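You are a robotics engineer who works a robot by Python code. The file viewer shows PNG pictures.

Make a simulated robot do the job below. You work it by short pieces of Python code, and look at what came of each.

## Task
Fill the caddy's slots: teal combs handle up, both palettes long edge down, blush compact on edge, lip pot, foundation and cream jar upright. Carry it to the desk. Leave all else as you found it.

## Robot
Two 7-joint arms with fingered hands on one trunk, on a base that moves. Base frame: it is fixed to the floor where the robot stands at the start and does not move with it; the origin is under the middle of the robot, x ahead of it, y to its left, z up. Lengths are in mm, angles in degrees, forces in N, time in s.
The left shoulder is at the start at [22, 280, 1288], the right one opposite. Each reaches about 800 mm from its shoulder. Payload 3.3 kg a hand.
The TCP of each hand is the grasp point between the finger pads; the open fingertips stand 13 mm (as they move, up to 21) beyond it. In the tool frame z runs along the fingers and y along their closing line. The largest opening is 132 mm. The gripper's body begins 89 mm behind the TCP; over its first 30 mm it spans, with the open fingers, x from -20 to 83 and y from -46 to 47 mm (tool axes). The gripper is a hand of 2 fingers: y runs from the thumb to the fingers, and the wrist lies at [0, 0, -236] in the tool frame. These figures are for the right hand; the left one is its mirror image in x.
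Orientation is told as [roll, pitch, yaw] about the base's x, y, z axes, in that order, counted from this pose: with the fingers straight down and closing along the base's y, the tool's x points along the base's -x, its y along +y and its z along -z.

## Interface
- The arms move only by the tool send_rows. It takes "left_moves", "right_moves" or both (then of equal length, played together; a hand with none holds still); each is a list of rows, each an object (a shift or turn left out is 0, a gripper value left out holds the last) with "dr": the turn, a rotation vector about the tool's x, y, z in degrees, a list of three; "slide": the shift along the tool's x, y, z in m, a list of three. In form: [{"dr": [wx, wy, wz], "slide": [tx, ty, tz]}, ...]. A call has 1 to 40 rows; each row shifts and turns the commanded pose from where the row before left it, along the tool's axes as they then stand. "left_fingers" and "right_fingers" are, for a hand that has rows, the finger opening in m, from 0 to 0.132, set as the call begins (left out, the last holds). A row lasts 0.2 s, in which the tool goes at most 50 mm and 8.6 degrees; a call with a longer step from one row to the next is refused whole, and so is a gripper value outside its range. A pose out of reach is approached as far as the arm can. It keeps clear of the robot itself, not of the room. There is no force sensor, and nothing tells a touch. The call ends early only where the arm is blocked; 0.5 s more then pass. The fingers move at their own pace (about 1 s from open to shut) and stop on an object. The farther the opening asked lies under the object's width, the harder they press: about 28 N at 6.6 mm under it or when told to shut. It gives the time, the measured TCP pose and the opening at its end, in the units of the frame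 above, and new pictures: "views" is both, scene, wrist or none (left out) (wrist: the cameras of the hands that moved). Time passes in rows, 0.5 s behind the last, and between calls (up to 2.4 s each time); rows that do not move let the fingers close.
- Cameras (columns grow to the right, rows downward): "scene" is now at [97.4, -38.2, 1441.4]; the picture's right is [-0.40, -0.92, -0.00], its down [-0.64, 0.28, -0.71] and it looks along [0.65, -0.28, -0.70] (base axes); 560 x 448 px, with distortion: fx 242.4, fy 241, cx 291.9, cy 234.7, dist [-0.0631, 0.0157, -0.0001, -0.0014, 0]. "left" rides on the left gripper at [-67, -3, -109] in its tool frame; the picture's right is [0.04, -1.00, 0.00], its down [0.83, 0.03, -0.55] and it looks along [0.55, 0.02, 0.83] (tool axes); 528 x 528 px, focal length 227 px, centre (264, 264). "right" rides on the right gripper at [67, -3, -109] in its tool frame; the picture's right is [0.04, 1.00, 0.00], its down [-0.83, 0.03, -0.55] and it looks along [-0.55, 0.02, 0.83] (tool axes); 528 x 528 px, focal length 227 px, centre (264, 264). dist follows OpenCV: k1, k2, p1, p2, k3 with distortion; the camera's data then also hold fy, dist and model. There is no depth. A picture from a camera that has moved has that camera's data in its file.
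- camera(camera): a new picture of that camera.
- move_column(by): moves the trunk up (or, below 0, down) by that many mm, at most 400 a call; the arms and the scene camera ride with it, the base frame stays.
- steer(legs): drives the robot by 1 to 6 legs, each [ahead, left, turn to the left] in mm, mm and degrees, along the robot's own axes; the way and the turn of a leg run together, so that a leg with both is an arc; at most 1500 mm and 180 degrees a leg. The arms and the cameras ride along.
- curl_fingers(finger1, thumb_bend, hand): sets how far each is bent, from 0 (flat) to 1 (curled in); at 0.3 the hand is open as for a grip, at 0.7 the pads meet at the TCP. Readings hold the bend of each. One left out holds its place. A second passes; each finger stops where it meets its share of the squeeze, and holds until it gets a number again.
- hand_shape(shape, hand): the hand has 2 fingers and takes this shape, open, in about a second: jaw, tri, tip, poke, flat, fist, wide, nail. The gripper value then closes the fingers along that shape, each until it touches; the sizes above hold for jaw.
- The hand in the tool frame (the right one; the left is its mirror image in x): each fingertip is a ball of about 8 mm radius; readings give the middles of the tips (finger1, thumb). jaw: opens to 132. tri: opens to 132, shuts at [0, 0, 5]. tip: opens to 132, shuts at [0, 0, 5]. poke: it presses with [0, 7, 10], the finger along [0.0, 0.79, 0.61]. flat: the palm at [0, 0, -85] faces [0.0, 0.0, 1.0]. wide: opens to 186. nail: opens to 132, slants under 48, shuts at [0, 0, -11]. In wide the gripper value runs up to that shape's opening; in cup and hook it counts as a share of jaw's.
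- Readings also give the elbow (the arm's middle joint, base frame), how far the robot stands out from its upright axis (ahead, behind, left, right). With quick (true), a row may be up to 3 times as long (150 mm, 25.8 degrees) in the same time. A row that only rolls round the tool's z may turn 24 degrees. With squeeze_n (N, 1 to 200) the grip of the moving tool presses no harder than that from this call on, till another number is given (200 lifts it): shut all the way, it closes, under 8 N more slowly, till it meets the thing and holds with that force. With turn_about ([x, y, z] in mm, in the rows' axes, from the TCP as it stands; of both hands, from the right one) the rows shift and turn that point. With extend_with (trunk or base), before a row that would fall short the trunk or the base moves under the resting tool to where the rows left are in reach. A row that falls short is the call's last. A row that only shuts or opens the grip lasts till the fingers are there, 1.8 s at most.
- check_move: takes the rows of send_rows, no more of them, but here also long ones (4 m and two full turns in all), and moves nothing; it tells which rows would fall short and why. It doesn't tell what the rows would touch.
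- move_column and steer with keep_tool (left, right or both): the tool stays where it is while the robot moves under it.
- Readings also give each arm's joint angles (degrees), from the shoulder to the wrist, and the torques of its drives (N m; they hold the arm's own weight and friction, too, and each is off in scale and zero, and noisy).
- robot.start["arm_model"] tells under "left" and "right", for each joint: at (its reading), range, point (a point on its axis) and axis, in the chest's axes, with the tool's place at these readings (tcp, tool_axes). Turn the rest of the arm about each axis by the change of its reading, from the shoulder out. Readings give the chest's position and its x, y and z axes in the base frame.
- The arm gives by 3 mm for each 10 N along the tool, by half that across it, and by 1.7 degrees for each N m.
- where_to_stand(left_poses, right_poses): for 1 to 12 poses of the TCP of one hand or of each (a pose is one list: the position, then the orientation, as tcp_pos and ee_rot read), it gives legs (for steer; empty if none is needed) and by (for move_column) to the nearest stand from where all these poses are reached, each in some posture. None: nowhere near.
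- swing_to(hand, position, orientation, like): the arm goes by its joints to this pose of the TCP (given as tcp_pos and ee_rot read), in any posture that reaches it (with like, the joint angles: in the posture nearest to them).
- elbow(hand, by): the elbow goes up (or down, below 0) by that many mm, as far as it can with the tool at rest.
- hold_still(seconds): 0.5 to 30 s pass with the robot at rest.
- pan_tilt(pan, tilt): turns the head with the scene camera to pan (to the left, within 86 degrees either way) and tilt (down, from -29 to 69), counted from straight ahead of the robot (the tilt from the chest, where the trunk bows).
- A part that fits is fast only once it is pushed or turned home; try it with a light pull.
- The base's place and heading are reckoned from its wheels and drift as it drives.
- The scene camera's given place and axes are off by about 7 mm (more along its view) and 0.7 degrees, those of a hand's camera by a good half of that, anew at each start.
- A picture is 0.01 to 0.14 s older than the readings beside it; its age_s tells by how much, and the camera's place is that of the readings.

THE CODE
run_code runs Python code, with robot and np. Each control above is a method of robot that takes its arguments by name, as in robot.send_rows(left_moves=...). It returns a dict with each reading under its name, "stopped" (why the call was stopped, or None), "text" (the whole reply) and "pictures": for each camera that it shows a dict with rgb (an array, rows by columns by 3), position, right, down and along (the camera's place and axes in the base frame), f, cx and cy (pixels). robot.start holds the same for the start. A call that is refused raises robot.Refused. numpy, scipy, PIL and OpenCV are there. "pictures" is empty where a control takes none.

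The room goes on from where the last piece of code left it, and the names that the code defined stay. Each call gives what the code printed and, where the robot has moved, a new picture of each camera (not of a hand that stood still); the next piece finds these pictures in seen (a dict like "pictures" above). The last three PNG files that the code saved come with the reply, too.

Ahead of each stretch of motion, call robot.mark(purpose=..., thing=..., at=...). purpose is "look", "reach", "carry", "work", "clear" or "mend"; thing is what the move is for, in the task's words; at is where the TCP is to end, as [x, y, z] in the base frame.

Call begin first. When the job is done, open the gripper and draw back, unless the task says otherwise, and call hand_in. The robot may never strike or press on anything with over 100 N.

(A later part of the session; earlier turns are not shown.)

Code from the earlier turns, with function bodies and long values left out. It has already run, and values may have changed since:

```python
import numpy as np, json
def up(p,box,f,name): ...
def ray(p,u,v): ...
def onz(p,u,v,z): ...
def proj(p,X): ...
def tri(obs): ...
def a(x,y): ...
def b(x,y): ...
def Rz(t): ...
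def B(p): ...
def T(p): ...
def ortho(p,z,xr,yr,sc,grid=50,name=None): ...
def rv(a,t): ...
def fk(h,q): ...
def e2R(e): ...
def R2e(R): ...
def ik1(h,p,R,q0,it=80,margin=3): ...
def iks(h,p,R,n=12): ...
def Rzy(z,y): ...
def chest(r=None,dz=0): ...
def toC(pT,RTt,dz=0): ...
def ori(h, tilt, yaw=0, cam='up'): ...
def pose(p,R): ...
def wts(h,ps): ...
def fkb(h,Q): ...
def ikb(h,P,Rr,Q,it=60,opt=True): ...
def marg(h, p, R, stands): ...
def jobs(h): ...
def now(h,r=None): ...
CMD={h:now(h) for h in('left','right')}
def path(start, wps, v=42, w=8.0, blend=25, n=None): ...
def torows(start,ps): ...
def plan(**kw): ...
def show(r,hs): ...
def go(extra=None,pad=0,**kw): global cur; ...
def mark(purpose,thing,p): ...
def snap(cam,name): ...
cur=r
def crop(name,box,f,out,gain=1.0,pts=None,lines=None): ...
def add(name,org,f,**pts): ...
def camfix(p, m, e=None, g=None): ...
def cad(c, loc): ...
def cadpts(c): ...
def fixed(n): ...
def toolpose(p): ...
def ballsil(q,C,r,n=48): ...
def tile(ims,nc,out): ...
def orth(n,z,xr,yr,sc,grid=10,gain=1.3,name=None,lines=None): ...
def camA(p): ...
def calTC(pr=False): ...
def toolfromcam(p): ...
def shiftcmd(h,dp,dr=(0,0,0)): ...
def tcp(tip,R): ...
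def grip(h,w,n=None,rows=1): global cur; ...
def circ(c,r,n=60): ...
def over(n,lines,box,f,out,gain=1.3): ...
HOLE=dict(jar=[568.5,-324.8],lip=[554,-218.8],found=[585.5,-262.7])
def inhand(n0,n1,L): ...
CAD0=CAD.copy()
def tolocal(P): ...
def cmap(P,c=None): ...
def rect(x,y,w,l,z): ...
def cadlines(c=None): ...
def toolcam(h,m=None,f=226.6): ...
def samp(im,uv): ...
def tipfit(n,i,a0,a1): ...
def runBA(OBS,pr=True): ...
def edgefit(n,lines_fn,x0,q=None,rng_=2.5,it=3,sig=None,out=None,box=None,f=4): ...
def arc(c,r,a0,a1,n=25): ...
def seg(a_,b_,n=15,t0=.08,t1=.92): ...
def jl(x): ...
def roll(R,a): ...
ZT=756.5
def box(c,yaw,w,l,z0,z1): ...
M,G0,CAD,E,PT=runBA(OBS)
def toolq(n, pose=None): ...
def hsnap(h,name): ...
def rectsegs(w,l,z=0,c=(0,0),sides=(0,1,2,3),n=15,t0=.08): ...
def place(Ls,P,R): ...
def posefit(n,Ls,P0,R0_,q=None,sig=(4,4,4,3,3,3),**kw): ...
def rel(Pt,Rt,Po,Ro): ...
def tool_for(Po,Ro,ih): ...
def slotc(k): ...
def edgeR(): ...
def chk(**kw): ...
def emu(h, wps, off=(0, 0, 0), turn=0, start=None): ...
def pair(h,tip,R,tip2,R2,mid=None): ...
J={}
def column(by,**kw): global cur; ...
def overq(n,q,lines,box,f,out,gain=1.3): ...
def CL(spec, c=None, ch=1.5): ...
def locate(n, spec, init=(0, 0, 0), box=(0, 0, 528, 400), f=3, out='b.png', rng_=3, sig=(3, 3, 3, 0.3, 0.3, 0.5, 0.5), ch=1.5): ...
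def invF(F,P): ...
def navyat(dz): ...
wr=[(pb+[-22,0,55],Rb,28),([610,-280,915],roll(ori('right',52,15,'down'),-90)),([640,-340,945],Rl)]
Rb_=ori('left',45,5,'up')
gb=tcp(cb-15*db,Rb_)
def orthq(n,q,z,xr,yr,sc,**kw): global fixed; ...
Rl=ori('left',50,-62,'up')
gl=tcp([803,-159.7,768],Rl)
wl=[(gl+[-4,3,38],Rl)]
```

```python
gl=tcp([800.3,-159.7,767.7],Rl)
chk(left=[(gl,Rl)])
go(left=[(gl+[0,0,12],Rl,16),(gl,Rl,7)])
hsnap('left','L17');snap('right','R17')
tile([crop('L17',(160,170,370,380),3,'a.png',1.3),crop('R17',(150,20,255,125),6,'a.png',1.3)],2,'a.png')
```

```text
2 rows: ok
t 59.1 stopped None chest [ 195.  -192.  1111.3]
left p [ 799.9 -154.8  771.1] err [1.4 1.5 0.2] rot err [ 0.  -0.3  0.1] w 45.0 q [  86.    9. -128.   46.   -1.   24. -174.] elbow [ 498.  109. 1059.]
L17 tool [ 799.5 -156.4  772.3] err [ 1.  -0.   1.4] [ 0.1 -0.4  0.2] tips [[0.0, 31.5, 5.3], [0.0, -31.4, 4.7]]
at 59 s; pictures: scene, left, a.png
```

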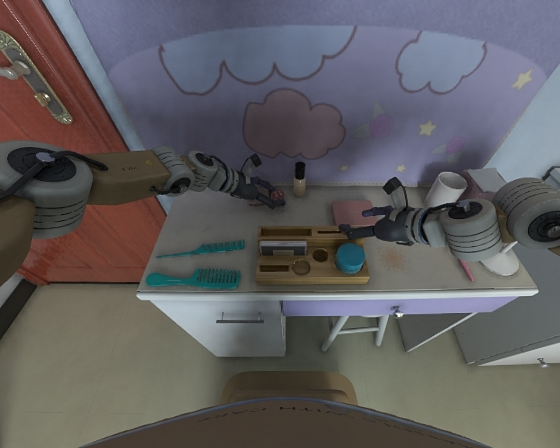

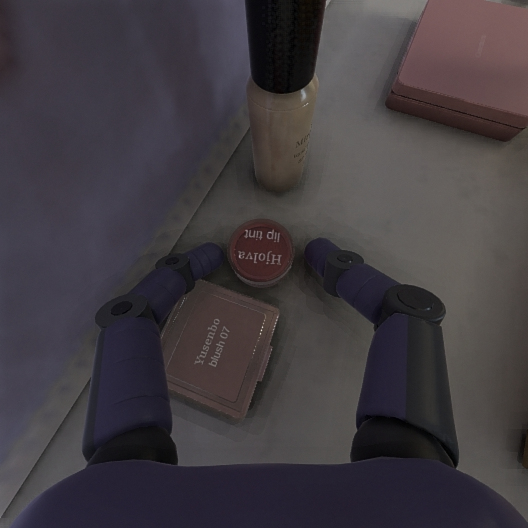

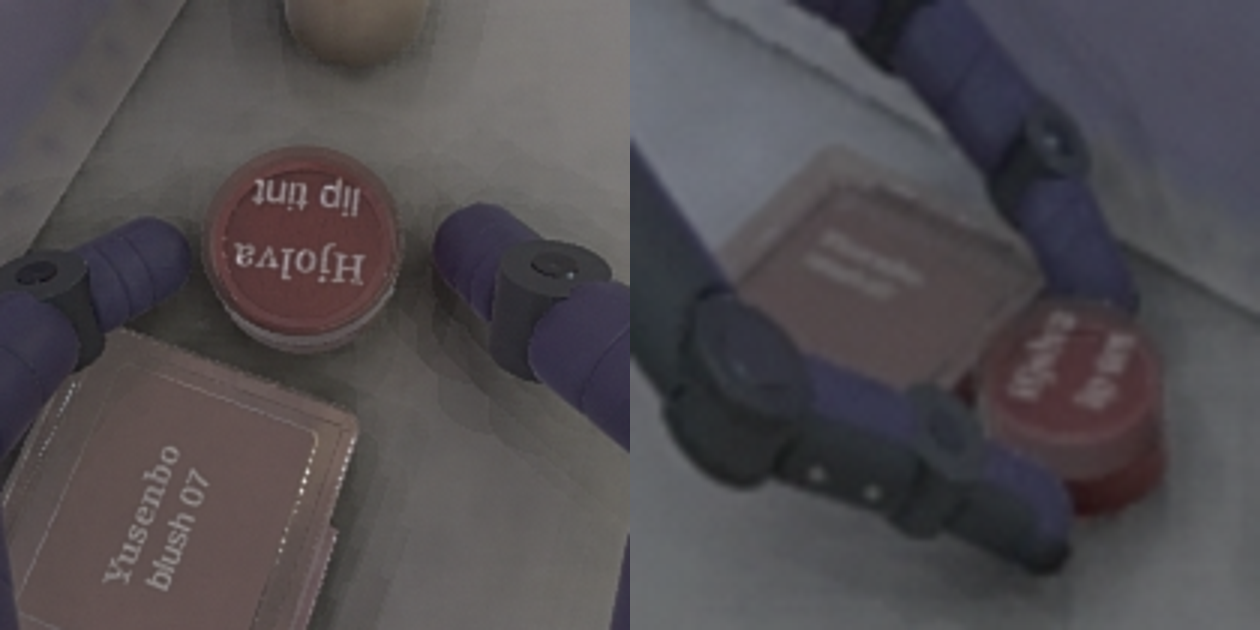

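```python
grip('left',0.0,n=12)
hsnap('left','L18')
mark('carry','lip pot',[554,-219,799])
column(95)
hsnap('left','L19');snap('right','R19')
tile([crop('L18',(190,180,340,330),4,'a.png',1.3),crop('L19',(190,180,340,330),4,'a.png',1.3)],2,'a.png')
```

```text
t 60.1 stopped None chest [ 195.1 -192.  1111.3]
left p [ 799.9 -155.   771. ] err [1.4 1.3 0.1] rot err [ 0.  -0.2  0. ] w 33.8 q [  86.    9. -128.   46.   -1.   24. -174.] elbow [ 501.  110. 1058.]
L18 tool [ 799.6 -156.6  772.2] err [ 1.1 -0.3  1.3] [ 0.  -0.4  0.2] tips [[-0.3, 26.7, 5.2], [0.3, -23.2, 4.1]]
t 61.8 stopped None chest [ 188.5 -191.8 1206.2]
left p [ 801.5 -154.9  864.5] err [ 3.   1.4 -1.4] rot err [ 0.  -0.2  0.1] w 33.8 q [  84.    5. -134.   39.    5.   28. -167.] elbow [ 492.   95. 1147.]
right p [ 641.  -340.8  940.4] err [ 1.  -0.8  0.4] rot err [ 0.2 -0.1  0.3] w 55.2 q [  55.   47.  -58.  124.  -53.  -40. -171.] elbow [ 383. -668. 1089.]
L19 tool [ 801.6 -156.2  865.2] err [ 3.1  0.1 -0.7] [ 0.1 -0.3  0.2] tips [[0.2, 24.3, 5.3], [0.3, -23.2, 4.1]]
at 62 s; pictures: scene, right, left, a.png
```

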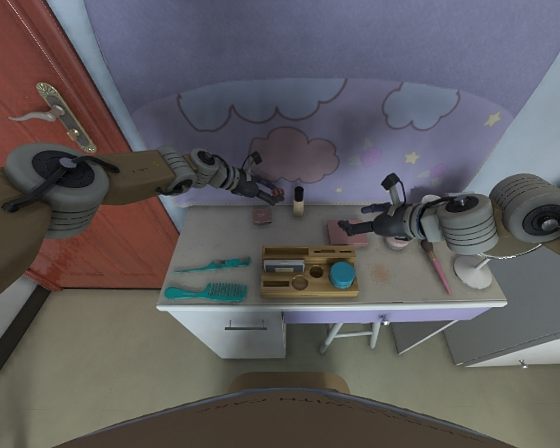

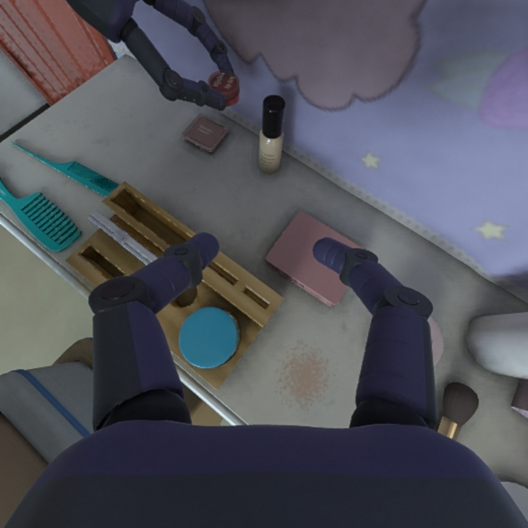

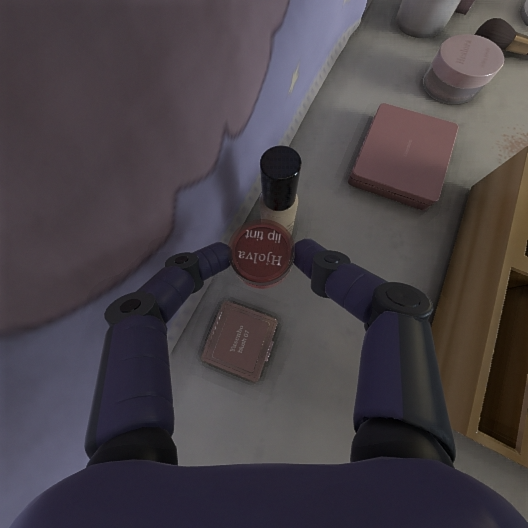

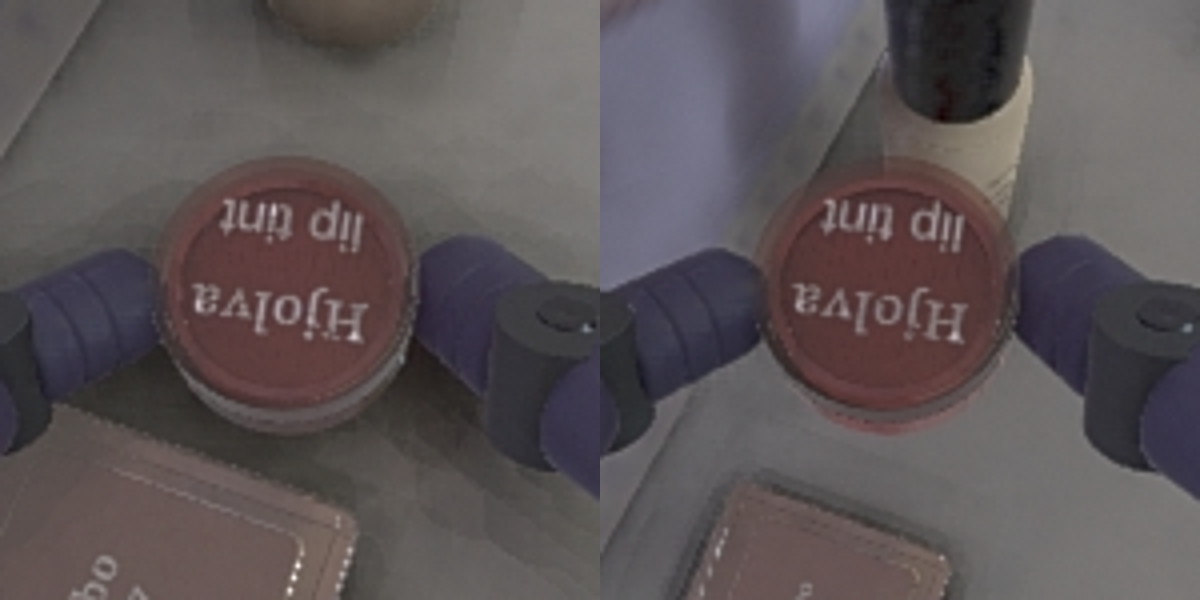

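```python
shiftcmd('left',[1.5,.5,0],[0,-.25,.1])
def hole(k): return cmap(HOLE[k]+[CAD0[3]+CAD[7]])[0]
Rl2=ori('left',50,-12,'up');hl=hole('lip');pl=tcp(hl+[0,0,16],Rl2)
wl=[([640,-190,872],ori('left',50,-25,'up')),(pl+[2,2,45],Rl2),(pl,Rl2,16)]
chk(left=wl+[(pl-[0,0,8],Rl2)])
```

```text
11 rows: ok
at 62 s; pictures: scene
```

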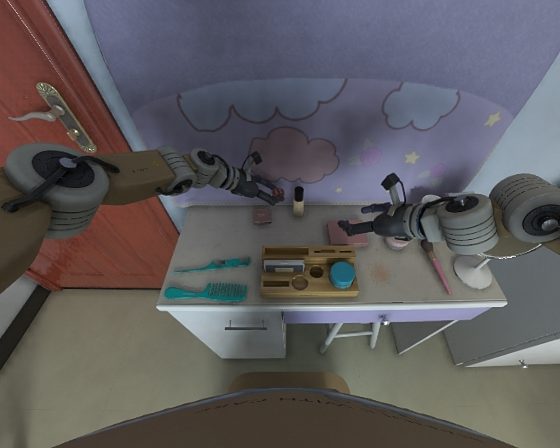

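```python
go(left=wl)
hsnap('left','L20');hsnap('right','R20');snap('scene','S20')
overq('L20',toolq('L20'),cadlines(),(60,100,480,380),3,'a.png');crop('R20',(0,180,200,340),6,'b.png',1.3)
```

```text
t 64.9 stopped None chest [ 187.7 -193.8 1207.9]
left p [ 550.  -219.   807.6] err [-0.4 -0.2  0.6] rot err [-0.  -0.1  0.3] w 33.2 q [  53.   -4.  -96.   95.  -66.  -88. -116.] elbow [ 431.   39. 1027.]
L20 tool [ 551.3 -219.4  808.4] err [ 0.9 -0.6  1.4] [-0.1 -0.1  0.2] tips [[0.2, 24.3, 5.3], [0.3, -23.2, 4.1]]
R20 tool [ 641.2 -341.3  939.3] err [ 1.2 -1.3 -0.7] [ 0.1 -0.1  0.2] tips [[0.2, 36.8, 4.7], [0.6, -35.7, 5.4]]
at 65 s; pictures: scene, left, a.png, b.png
```

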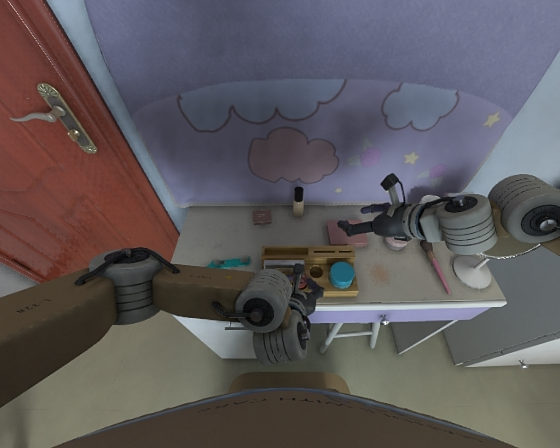

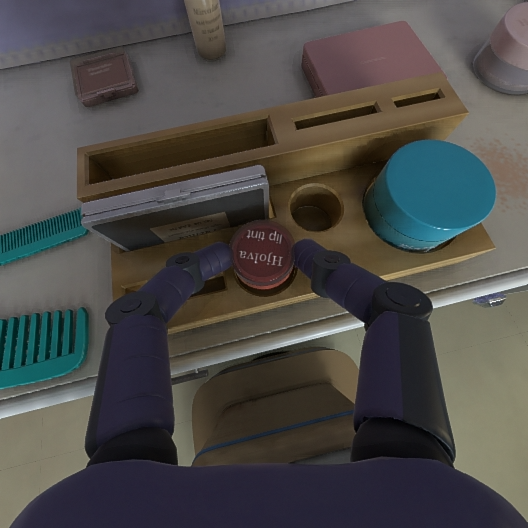

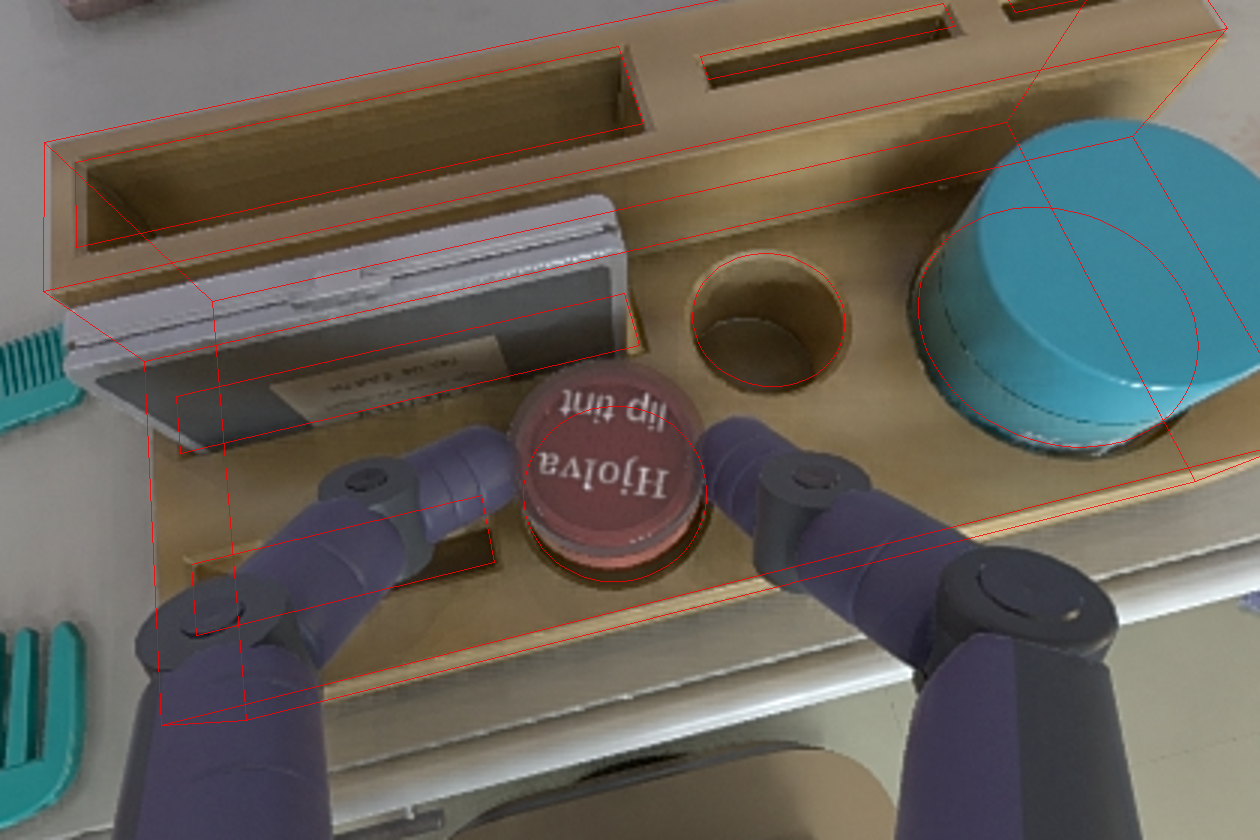

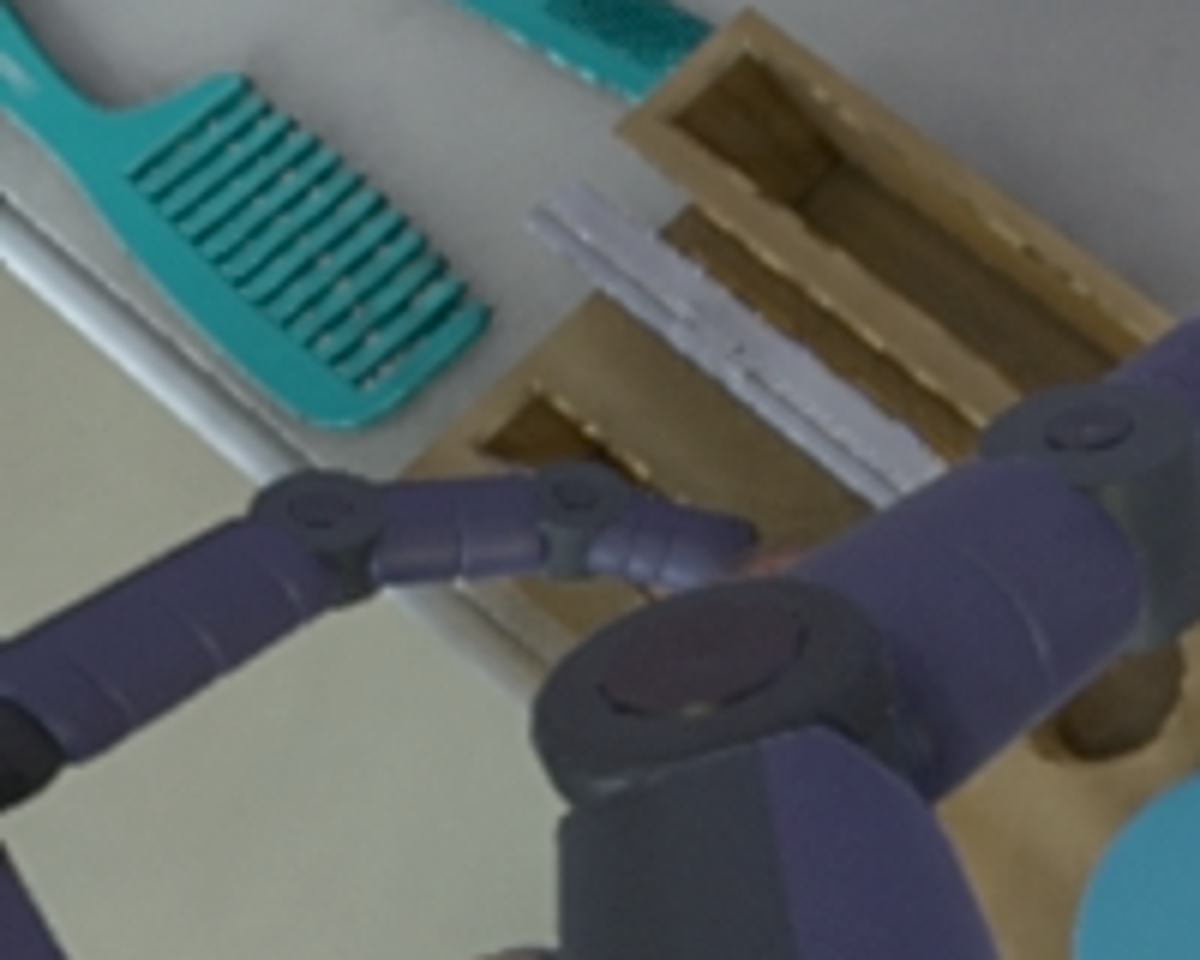

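```python
spec=[('uBL','uBR',.03,.97,30),('uFL','uBL',.1,.9,6),('uFR','uBR',.1,.9,6),('cFR','cMR',.03,.2,4),('cFL','cML',.3,.7,6),('cML','cMR',.52,.68,6),('o_found',0,350),('o_lip',140,230),('pink','F'),('wide','F'),('tail','F')]
F20,x20=locate('L20',spec,box=(60,60,510,340),f=3,out='b.png')
xp=edgefit('L20',lambda x:[arc([x[0],x[1],x[2]],x[3],-70,50),arc([x[0],x[1],x[2]],x[3],50,65,4)],[554.3,-219,808,18.3],q=toolq('L20'),sig=np.array([3,3,.5,.3]))
xp=edgefit('L20',lambda x:[arc([x[0],x[1],x[2]],x[3],-70,60),arc([x[0],x[1],x[2]-16],x[4],135,205,12)],[554.3,-219,808,18.3,17.5],q=toolq('L20'),sig=np.array([3,3,.5,.3,.5]),out='a.png',box=(210,200,320,310),f=7)
print('hole',F20(hl))
def inv_cam(n,F):
    # camera of picture n in the caddy's own frame
    q=toolq(n);o=T(q['position']);o2=invF(F,o);out=dict(q);out['position']=B(o2)
    for k in('right','down','along'): out[k]=B(invF(F,o+T(q[k])*100)-o2)/100
    return out
orthq('L20',inv_cam('L20',F20),CAD[3]+CAD[8],(605,655),(-370,-230),10,name='c.png')
```

```text
fit [ 0.17 -0.07 -1.05 -0.05  0.18 -0.27  1.75] med 0.10427053000283366 ok 0.96
fit [ 554.74 -220.17  808.06   18.47] med 0.19984549467923518 ok 0.86
fit [ 554.62 -219.3   807.97   18.05   17.73] med 0.13429225729612426 ok 0.86
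hole [ 554.5 -219.5  786.8]
at 65 s; pictures: b.png, a.png, c.png
```

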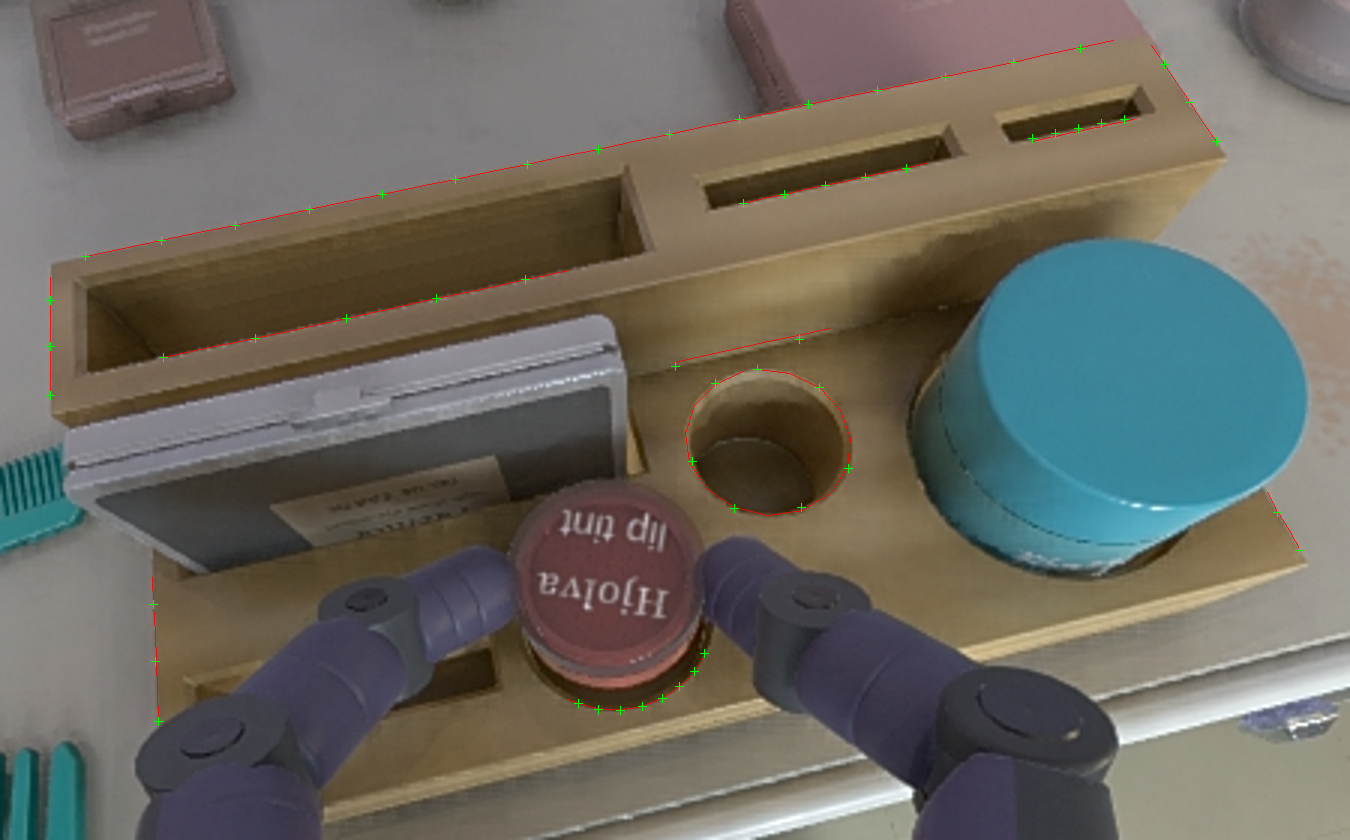

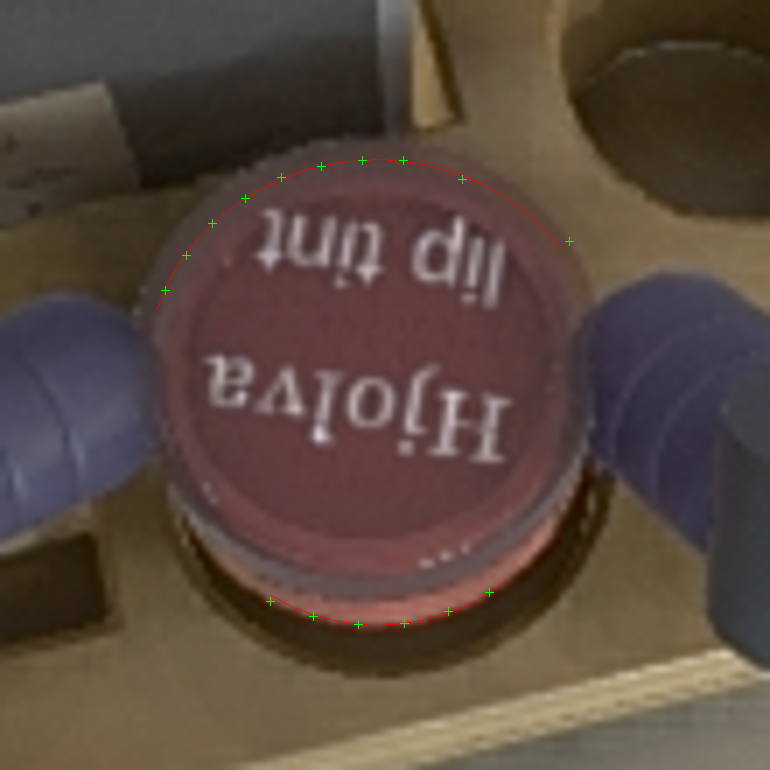

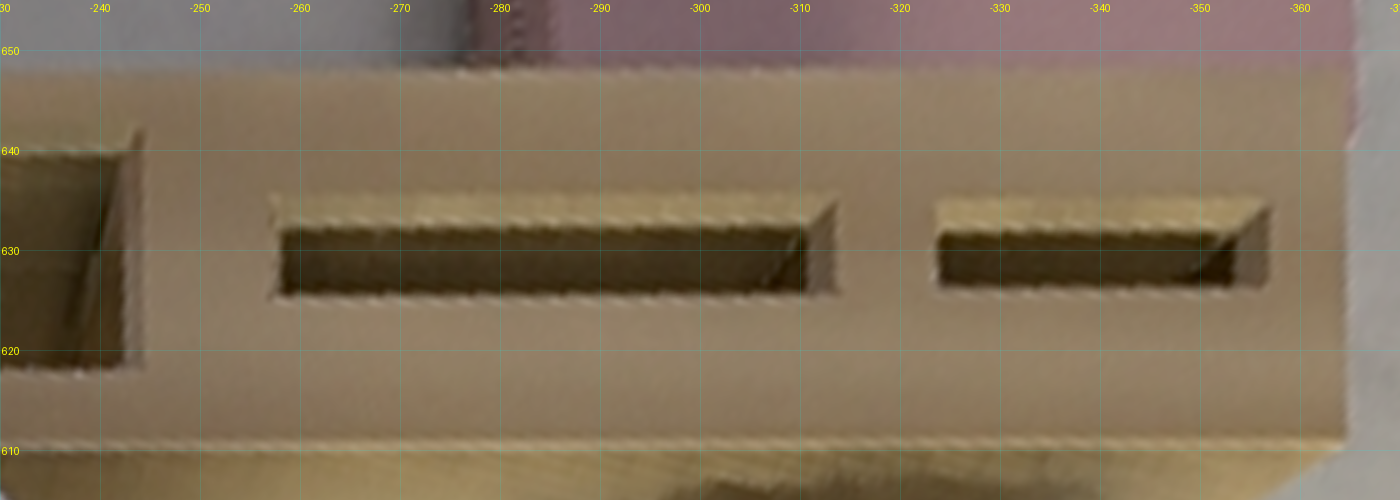

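```python
p0=CMD['left'][0]
go(left=[(p0+[-.4,-.3,-8.3],Rl2,4)])
mark('clear','lip pot',p0+[-10,0,50])
grip('left',0.046,rows=2)
hsnap('left','L21')
crop('L21',(190,180,340,330),6,'a.png',1.3)
```

```text
t 66.0 stopped None chest [ 187.3 -193.7 1208. ]
left p [ 550.5 -219.4  801.5] err [ 0.5 -0.3  2.8] rot err [-0.1 -0.1  0.2] w 33.5 q [  55.   -5. -100.   93.  -63.  -87. -114.] elbow [ 431.   37. 1033.]
t 67.5 stopped None chest [ 187.3 -193.7 1207.9]
left p [ 550.6 -219.5  801.6] err [ 0.5 -0.4  2.9] rot err [-0.1 -0.2  0.3] w 46.1 q [  55.   -5. -100.   93.  -63.  -87. -114.] elbow [ 431.   37. 1033.]
L21 tool [ 549.9 -218.9  801.5] err [-0.1  0.2  2.8] [-0.1 -0.1  0.2] tips [[0.5, 29.9, 4.8], [0.0, -32.2, 4.3]]
at 68 s; pictures: scene, left, a.png
```

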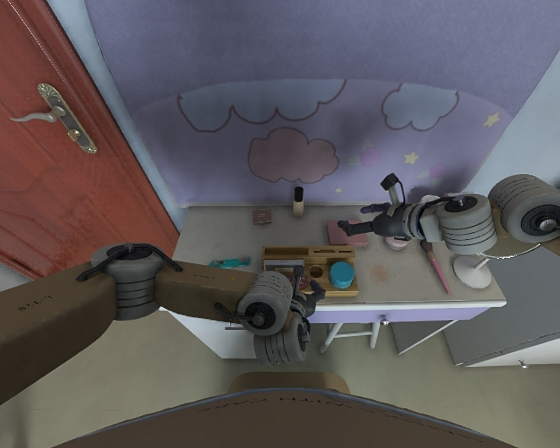

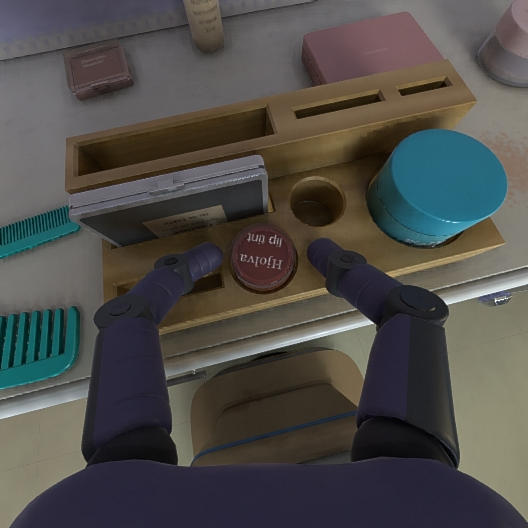

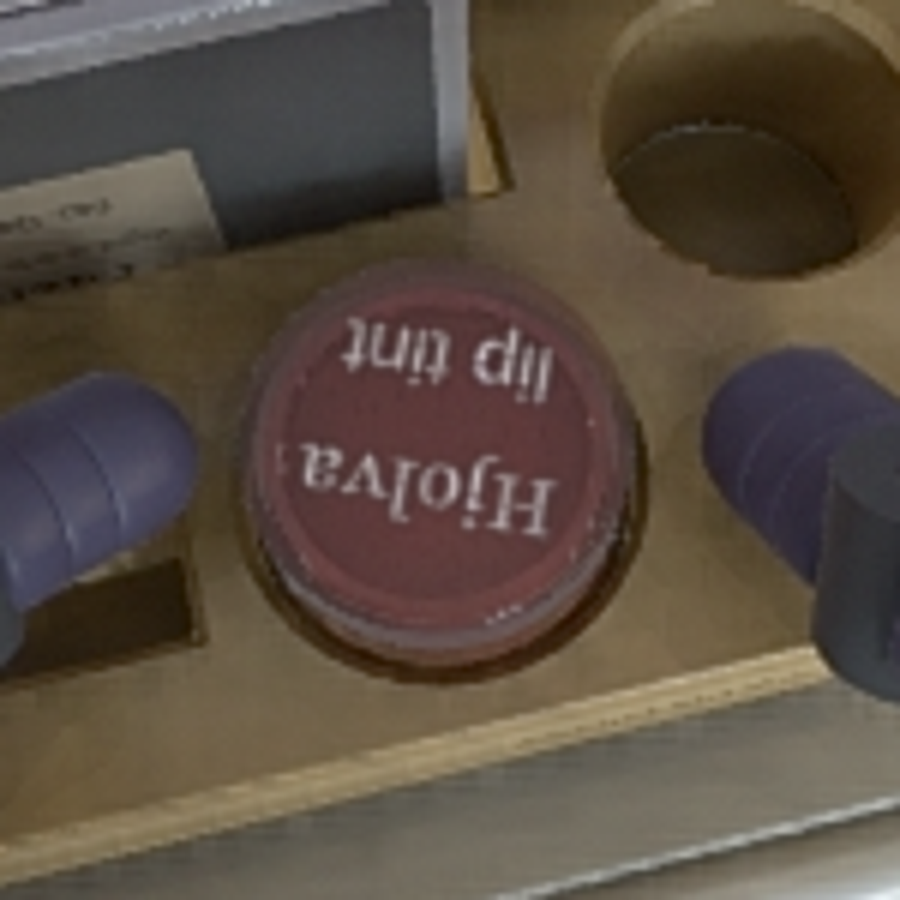

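```python
Rb_=ori('left',45,5.2,'up');cb=np.array([803.3,-106.3,ZT+8]);db=Rz(np.radians(5.2))@[1,0,0]
gb=tcp(cb-14*db,Rb_)
p0=CMD['left'][0]
mark('reach','blush compact',gb)
wl=[(p0+[-3,0,55],Rl2,28),([620,-180,872],ori('left',48,-6,'up')),([740,-112,850],Rb_),(gb+[-6,0,28],Rb_,30)]
chk(left=wl+[(gb,Rb_)])
go(left=wl[:1])
go(left=wl[1:],extra=dict(left_fingers=0.070))
hsnap('left','L22');hsnap('right','R22')
tile([orthq('L22',toolq('L22'),z,(760,850),(-160,-55),7) for z in(767.5,)]+[crop('R22',(20,200,260,380),3,'a.png',1.3)],2,'a.png')
```

```text
12 rows: ok
t 68.6 stopped None chest [ 187.6 -193.8 1208.3]
left p [ 546.5 -221.3  853.4] err [-0.5 -2.2 -0.3] rot err [0.  0.1 0.1] w 46.4 q [  40.   -2.  -75.  103.  -70.  -99. -135.] elbow [391.  51. 986.]
t 71.6 stopped None chest [ 188.2 -193.3 1208. ]
left p [ 779.1 -107.2  794.7] err [-0.7  0.7 -1.3] rot err [-0.3  0.2  0.2] w 69.1 q [  65.    1.  -91.   54.  -32.  -52. -150.] elbow [ 468.   67. 1084.]
L22 tool [ 779.3 -106.6  795.5] err [-0.6  1.3 -0.5] [-0.2  0.1  0.2] tips [[-0.1, 42.8, 4.5], [-0.7, -43.2, 4.6]]
R22 tool [ 641.6 -341.1  940.2] err [ 1.6 -1.1  0.2] [ 0.1 -0.1  0.4] tips [[0.2, 36.8, 4.7], [0.6, -35.7, 5.4]]
at 72 s; pictures: scene, left, a.png
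```

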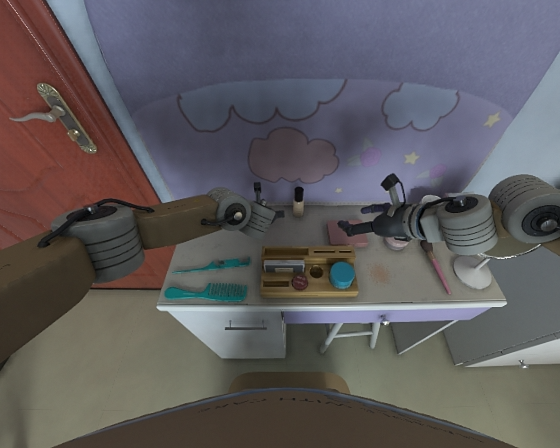

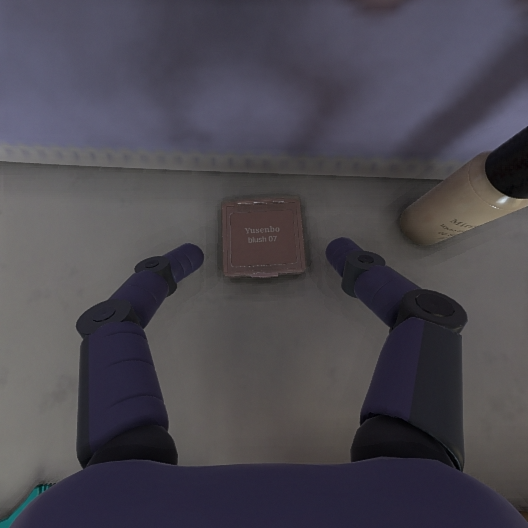

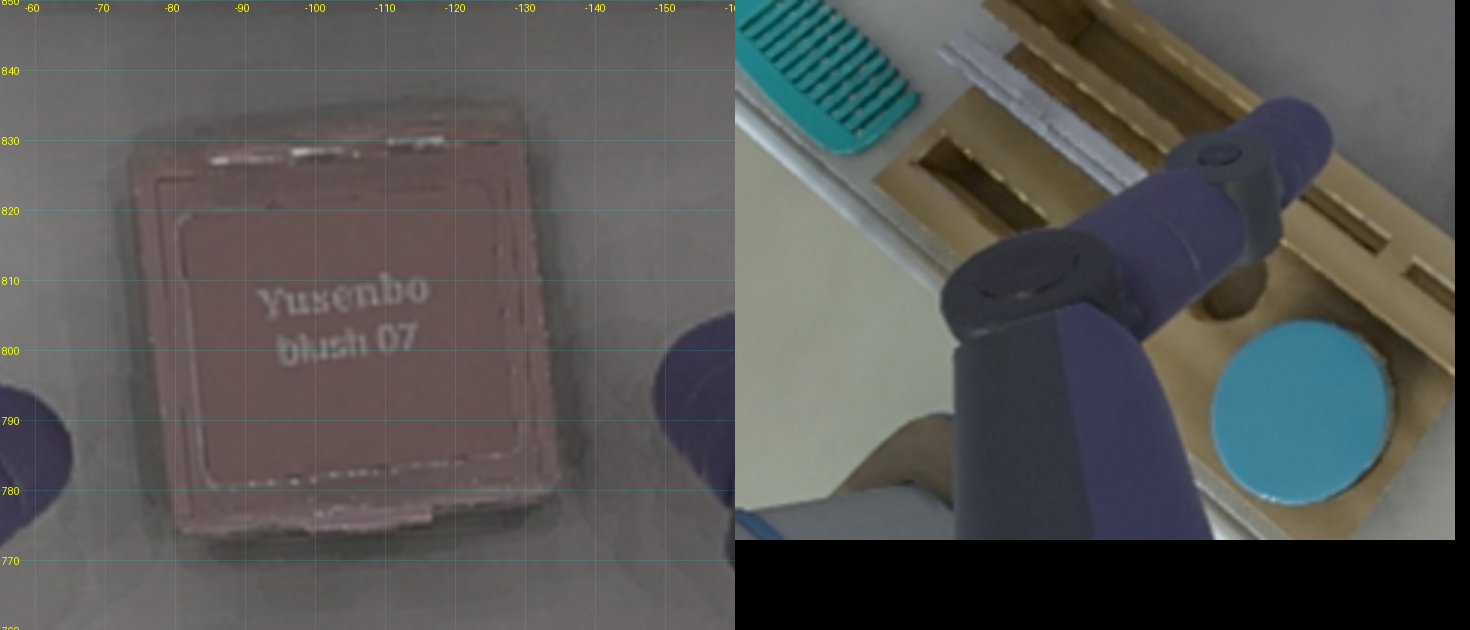

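```python
Rb_=ori('left',45,6.2,'up');cb=np.array([804.1,-104.6,ZT+7.8]);db=Rz(np.radians(6.2))@[1,0,0]
gb=tcp(cb-14*db,Rb_)
go(left=[(gb+[-1,0,8],Rb_,14),(gb,Rb_,6)])
hsnap('left','L23')
tile([orthq('L23',toolq('L23'),z,(760,850),(-160,-55),7) for z in(767.5,)]+[crop('L23',(170,150,360,330),4,'a.png',1.3)],2,'a.png')
print(cur['left_joint torques'])
```

```text
t 72.9 stopped None chest [ 187.9 -193.4 1208. ]
left p [ 786.4 -105.   767.6] err [-0.2  1.5 -0.2] rot err [-0.   0.2  0.2] w 69.0 q [  63.   -3.  -94.   42.  -26.  -46. -153.] elbow [ 458.   44. 1071.]
L23 tool [ 786.1 -105.5  767.8] err [-0.6  1.  -0. ] [0.  0.2 0.1] tips [[-0.1, 42.8, 4.5], [-0.7, -43.2, 4.6]]
[12.09, -2.6, 3.6, 1.51, 0.72, 0.12, -0.04]
at 73 s; pictures: scene, left, a.png
```

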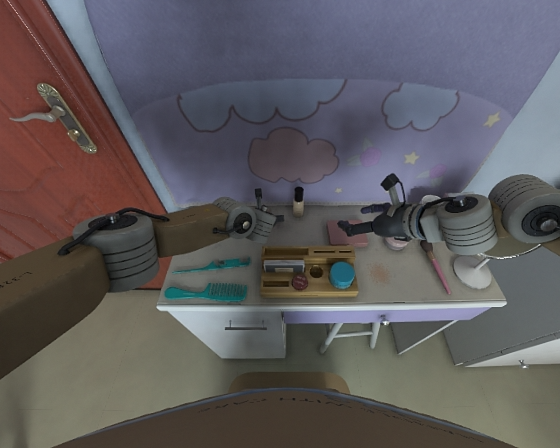

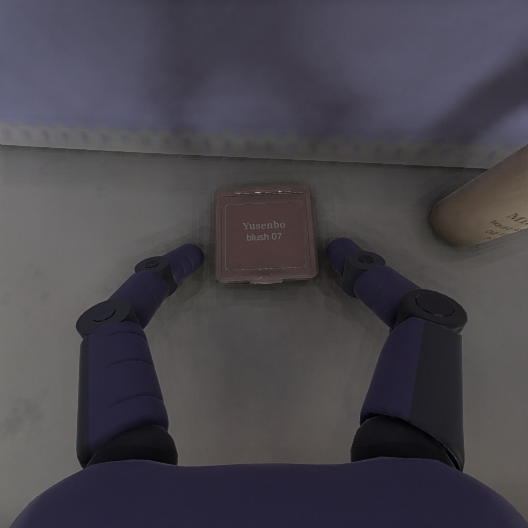

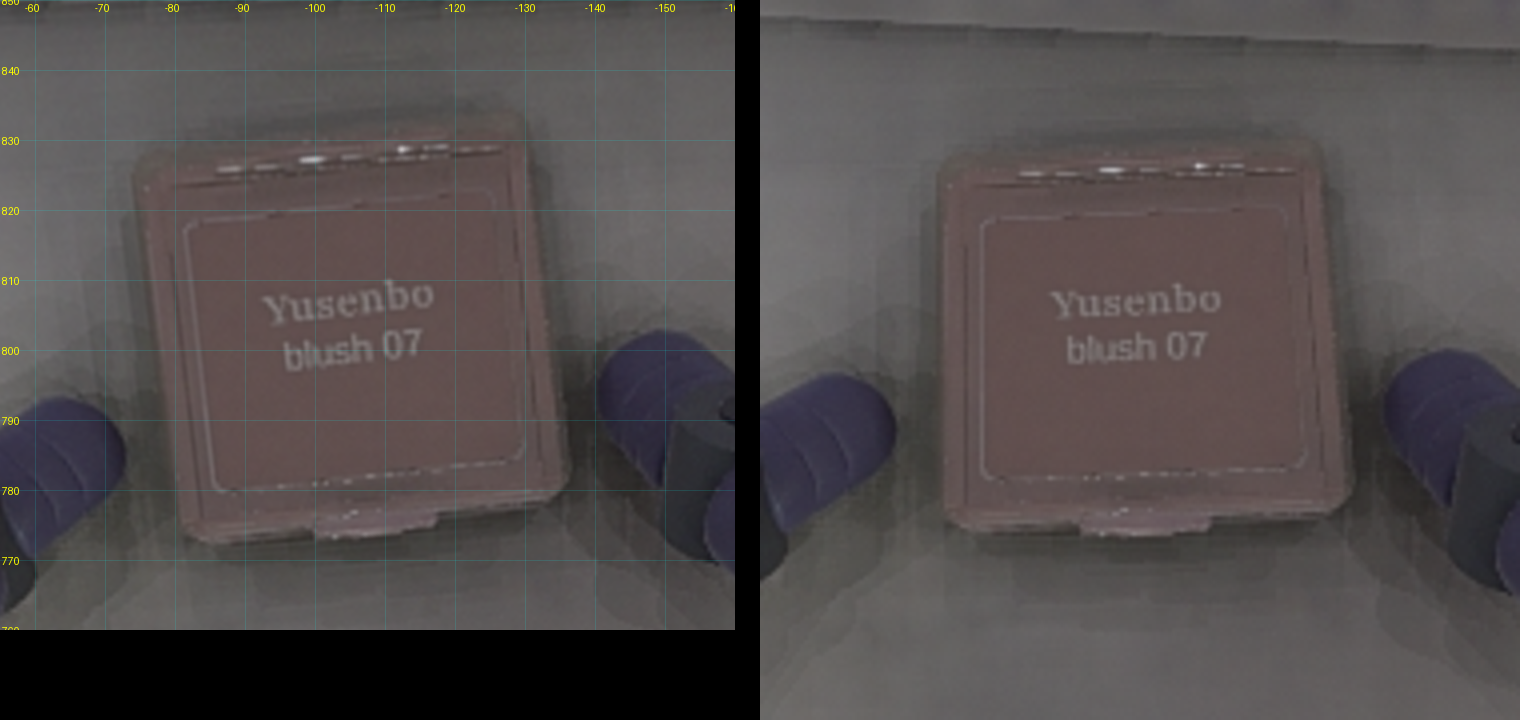

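```python
grip('left',0.0,n=25)
hsnap('left','L24')
tile([orthq('L24',toolq('L24'),z,(760,850),(-160,-55),7) for z in(767.5,)]+[crop('L24',(170,150,360,330),4,'a.png',1.3)],2,'a.png')
BL=rectsegs(55,56,t0=.12)
BLs=[seg([-5,28,0],[24,28,0],10,0,1),seg([27.5,24,0],[27.5,-24,0],14,0,1),seg([24,-28,0],[-5,-28,0],10,0,1),seg([-27.5,-24,0],[-27.5,-11,0],6,0,1),seg([-27.5,11,0],[-27.5,24,0],6,0,1)]
Pb=np.array([803.2,-105.5,767.5]);Rbl=Rz(np.radians(6.3))
IH=rel(*CMD['left'],Pb,Rbl)
sb=slotc('blush');ph,Rh=tool_for(sb+[-5.7,0,27.5+7],edgeR(),IH);print(ph,Rh[:,2]*100)
g0=CMD['left'][0]
wl=[(g0+[-1,0,12],Rb_,10),(g0+[-25,0,95],Rb_,35),([655,-130,910],roll(ori('left',45,3,'up'),-90)),(ph+[0,0,45],Rh),(ph,Rh,16)]
_=chk(left=wl+[(ph-[0,0,32],Rh)])
```

```text
t 74.0 stopped None chest [ 187.7 -193.3 1208. ]
left p [ 786.4 -104.9  767.9] err [-0.3  1.6  0.1] rot err [0.1 0.2 0.2] w 54.6 q [  63.   -3.  -94.   42.  -26.  -46. -153.] elbow [ 458.   44. 1071.]
L24 tool [ 786.  -105.5  768.2] err [-0.6  1.   0.3] [0.1 0.2 0.2] tips [[0.1, 37.4, 5.7], [0.1, -31.6, 4.7]]
[ 546.5 -161.6  838.8] [ 70.7   0.4 -70.7]
31 rows: ok
at 74 s; pictures: scene, left, a.png
```

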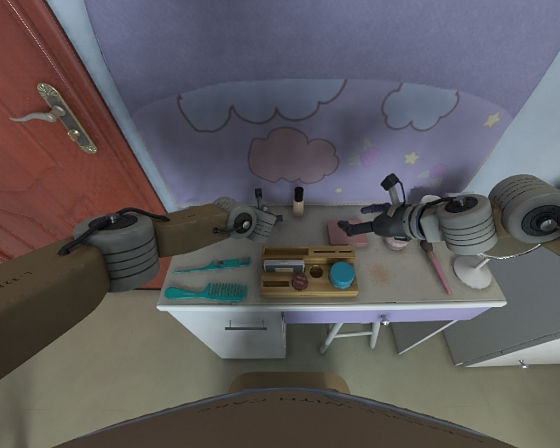

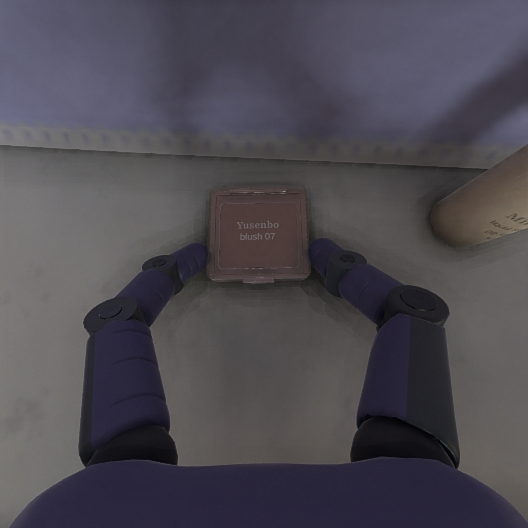

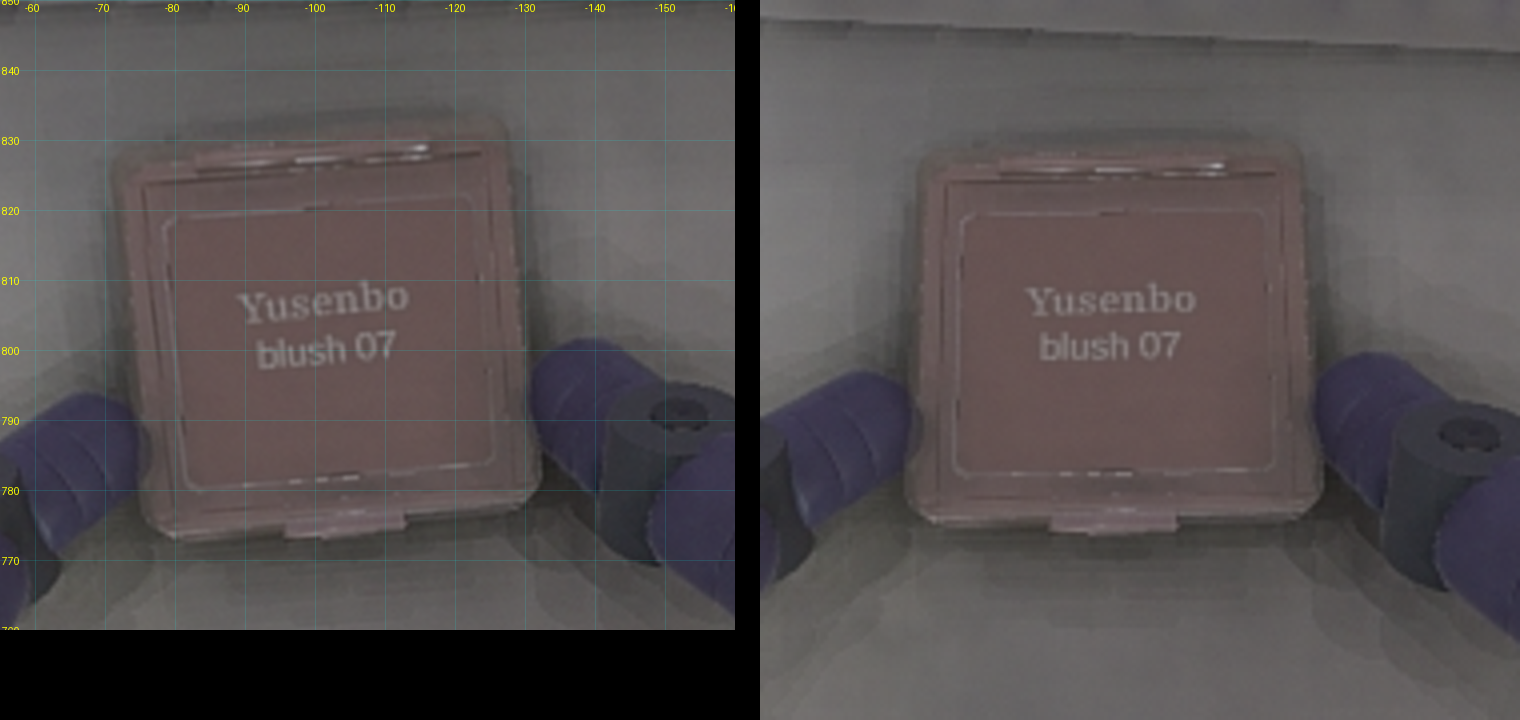

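```python
Pb=np.array([803.0,-101.7,767.5]);Rbl=Rz(np.radians(4.8))
IH=rel(*CMD['left'],Pb,Rbl)
ph,Rh=tool_for(sb+[-5.7,0,27.5+7],edgeR(),IH)
mark('carry','blush compact',ph-[0,0,31])
wl=[(g0+[-1,0,12],Rb_,10),(g0+[-25,0,95],Rb_,35),([655,-130,910],roll(ori('left',45,3,'up'),-90)),(ph+[0,0,45],Rh),(ph,Rh,16)]
go(left=wl)
hsnap('left','L25');hsnap('right','R25')
Pb,Rbl=CMD['left'][0]+CMD['left'][1]@IH[0],CMD['left'][1]@IH[1]
bx=[L@Rbl.T+Pb for L in box([0,0],0,55,56,-11.3,0)]
tile([crop('L24',(190,160,340,310),4,'a.png',1.3),crop('L25',(190,160,340,310),4,'a.png',1.3)],2,'a.png')
overq('L25',toolq('L25'),cadlines()+bx,(60,40,528,330),3,'b.png')
overq('R25',toolq('R25'),cadlines()+bx,(20,190,180,320),7,'c.png')
```

```text
t 81.0 stopped None chest [ 187.7 -191.4 1207.5]
left p [ 546.9 -157.1  838.6] err [ 0.4  0.3 -0.4] rot err [-0.   0.2  0.1] w 51.5 q [  41.   10.  -83.  112.  -21. -102.   16.] elbow [389. 111. 985.]
L25 tool [ 546.2 -158.7  838.4] err [-0.3 -1.3 -0.6] [-0.   0.3  0.1] tips [[0.3, 37.1, 4.7], [0.2, -31.0, 3.5]]
R25 tool [ 641.7 -341.1  940.3] err [ 1.7 -1.1  0.3] [ 0.1 -0.1  0.4] tips [[0.2, 36.8, 4.7], [0.6, -35.7, 5.4]]
at 81 s; pictures: scene, left, a.png, b.png, c.png
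```

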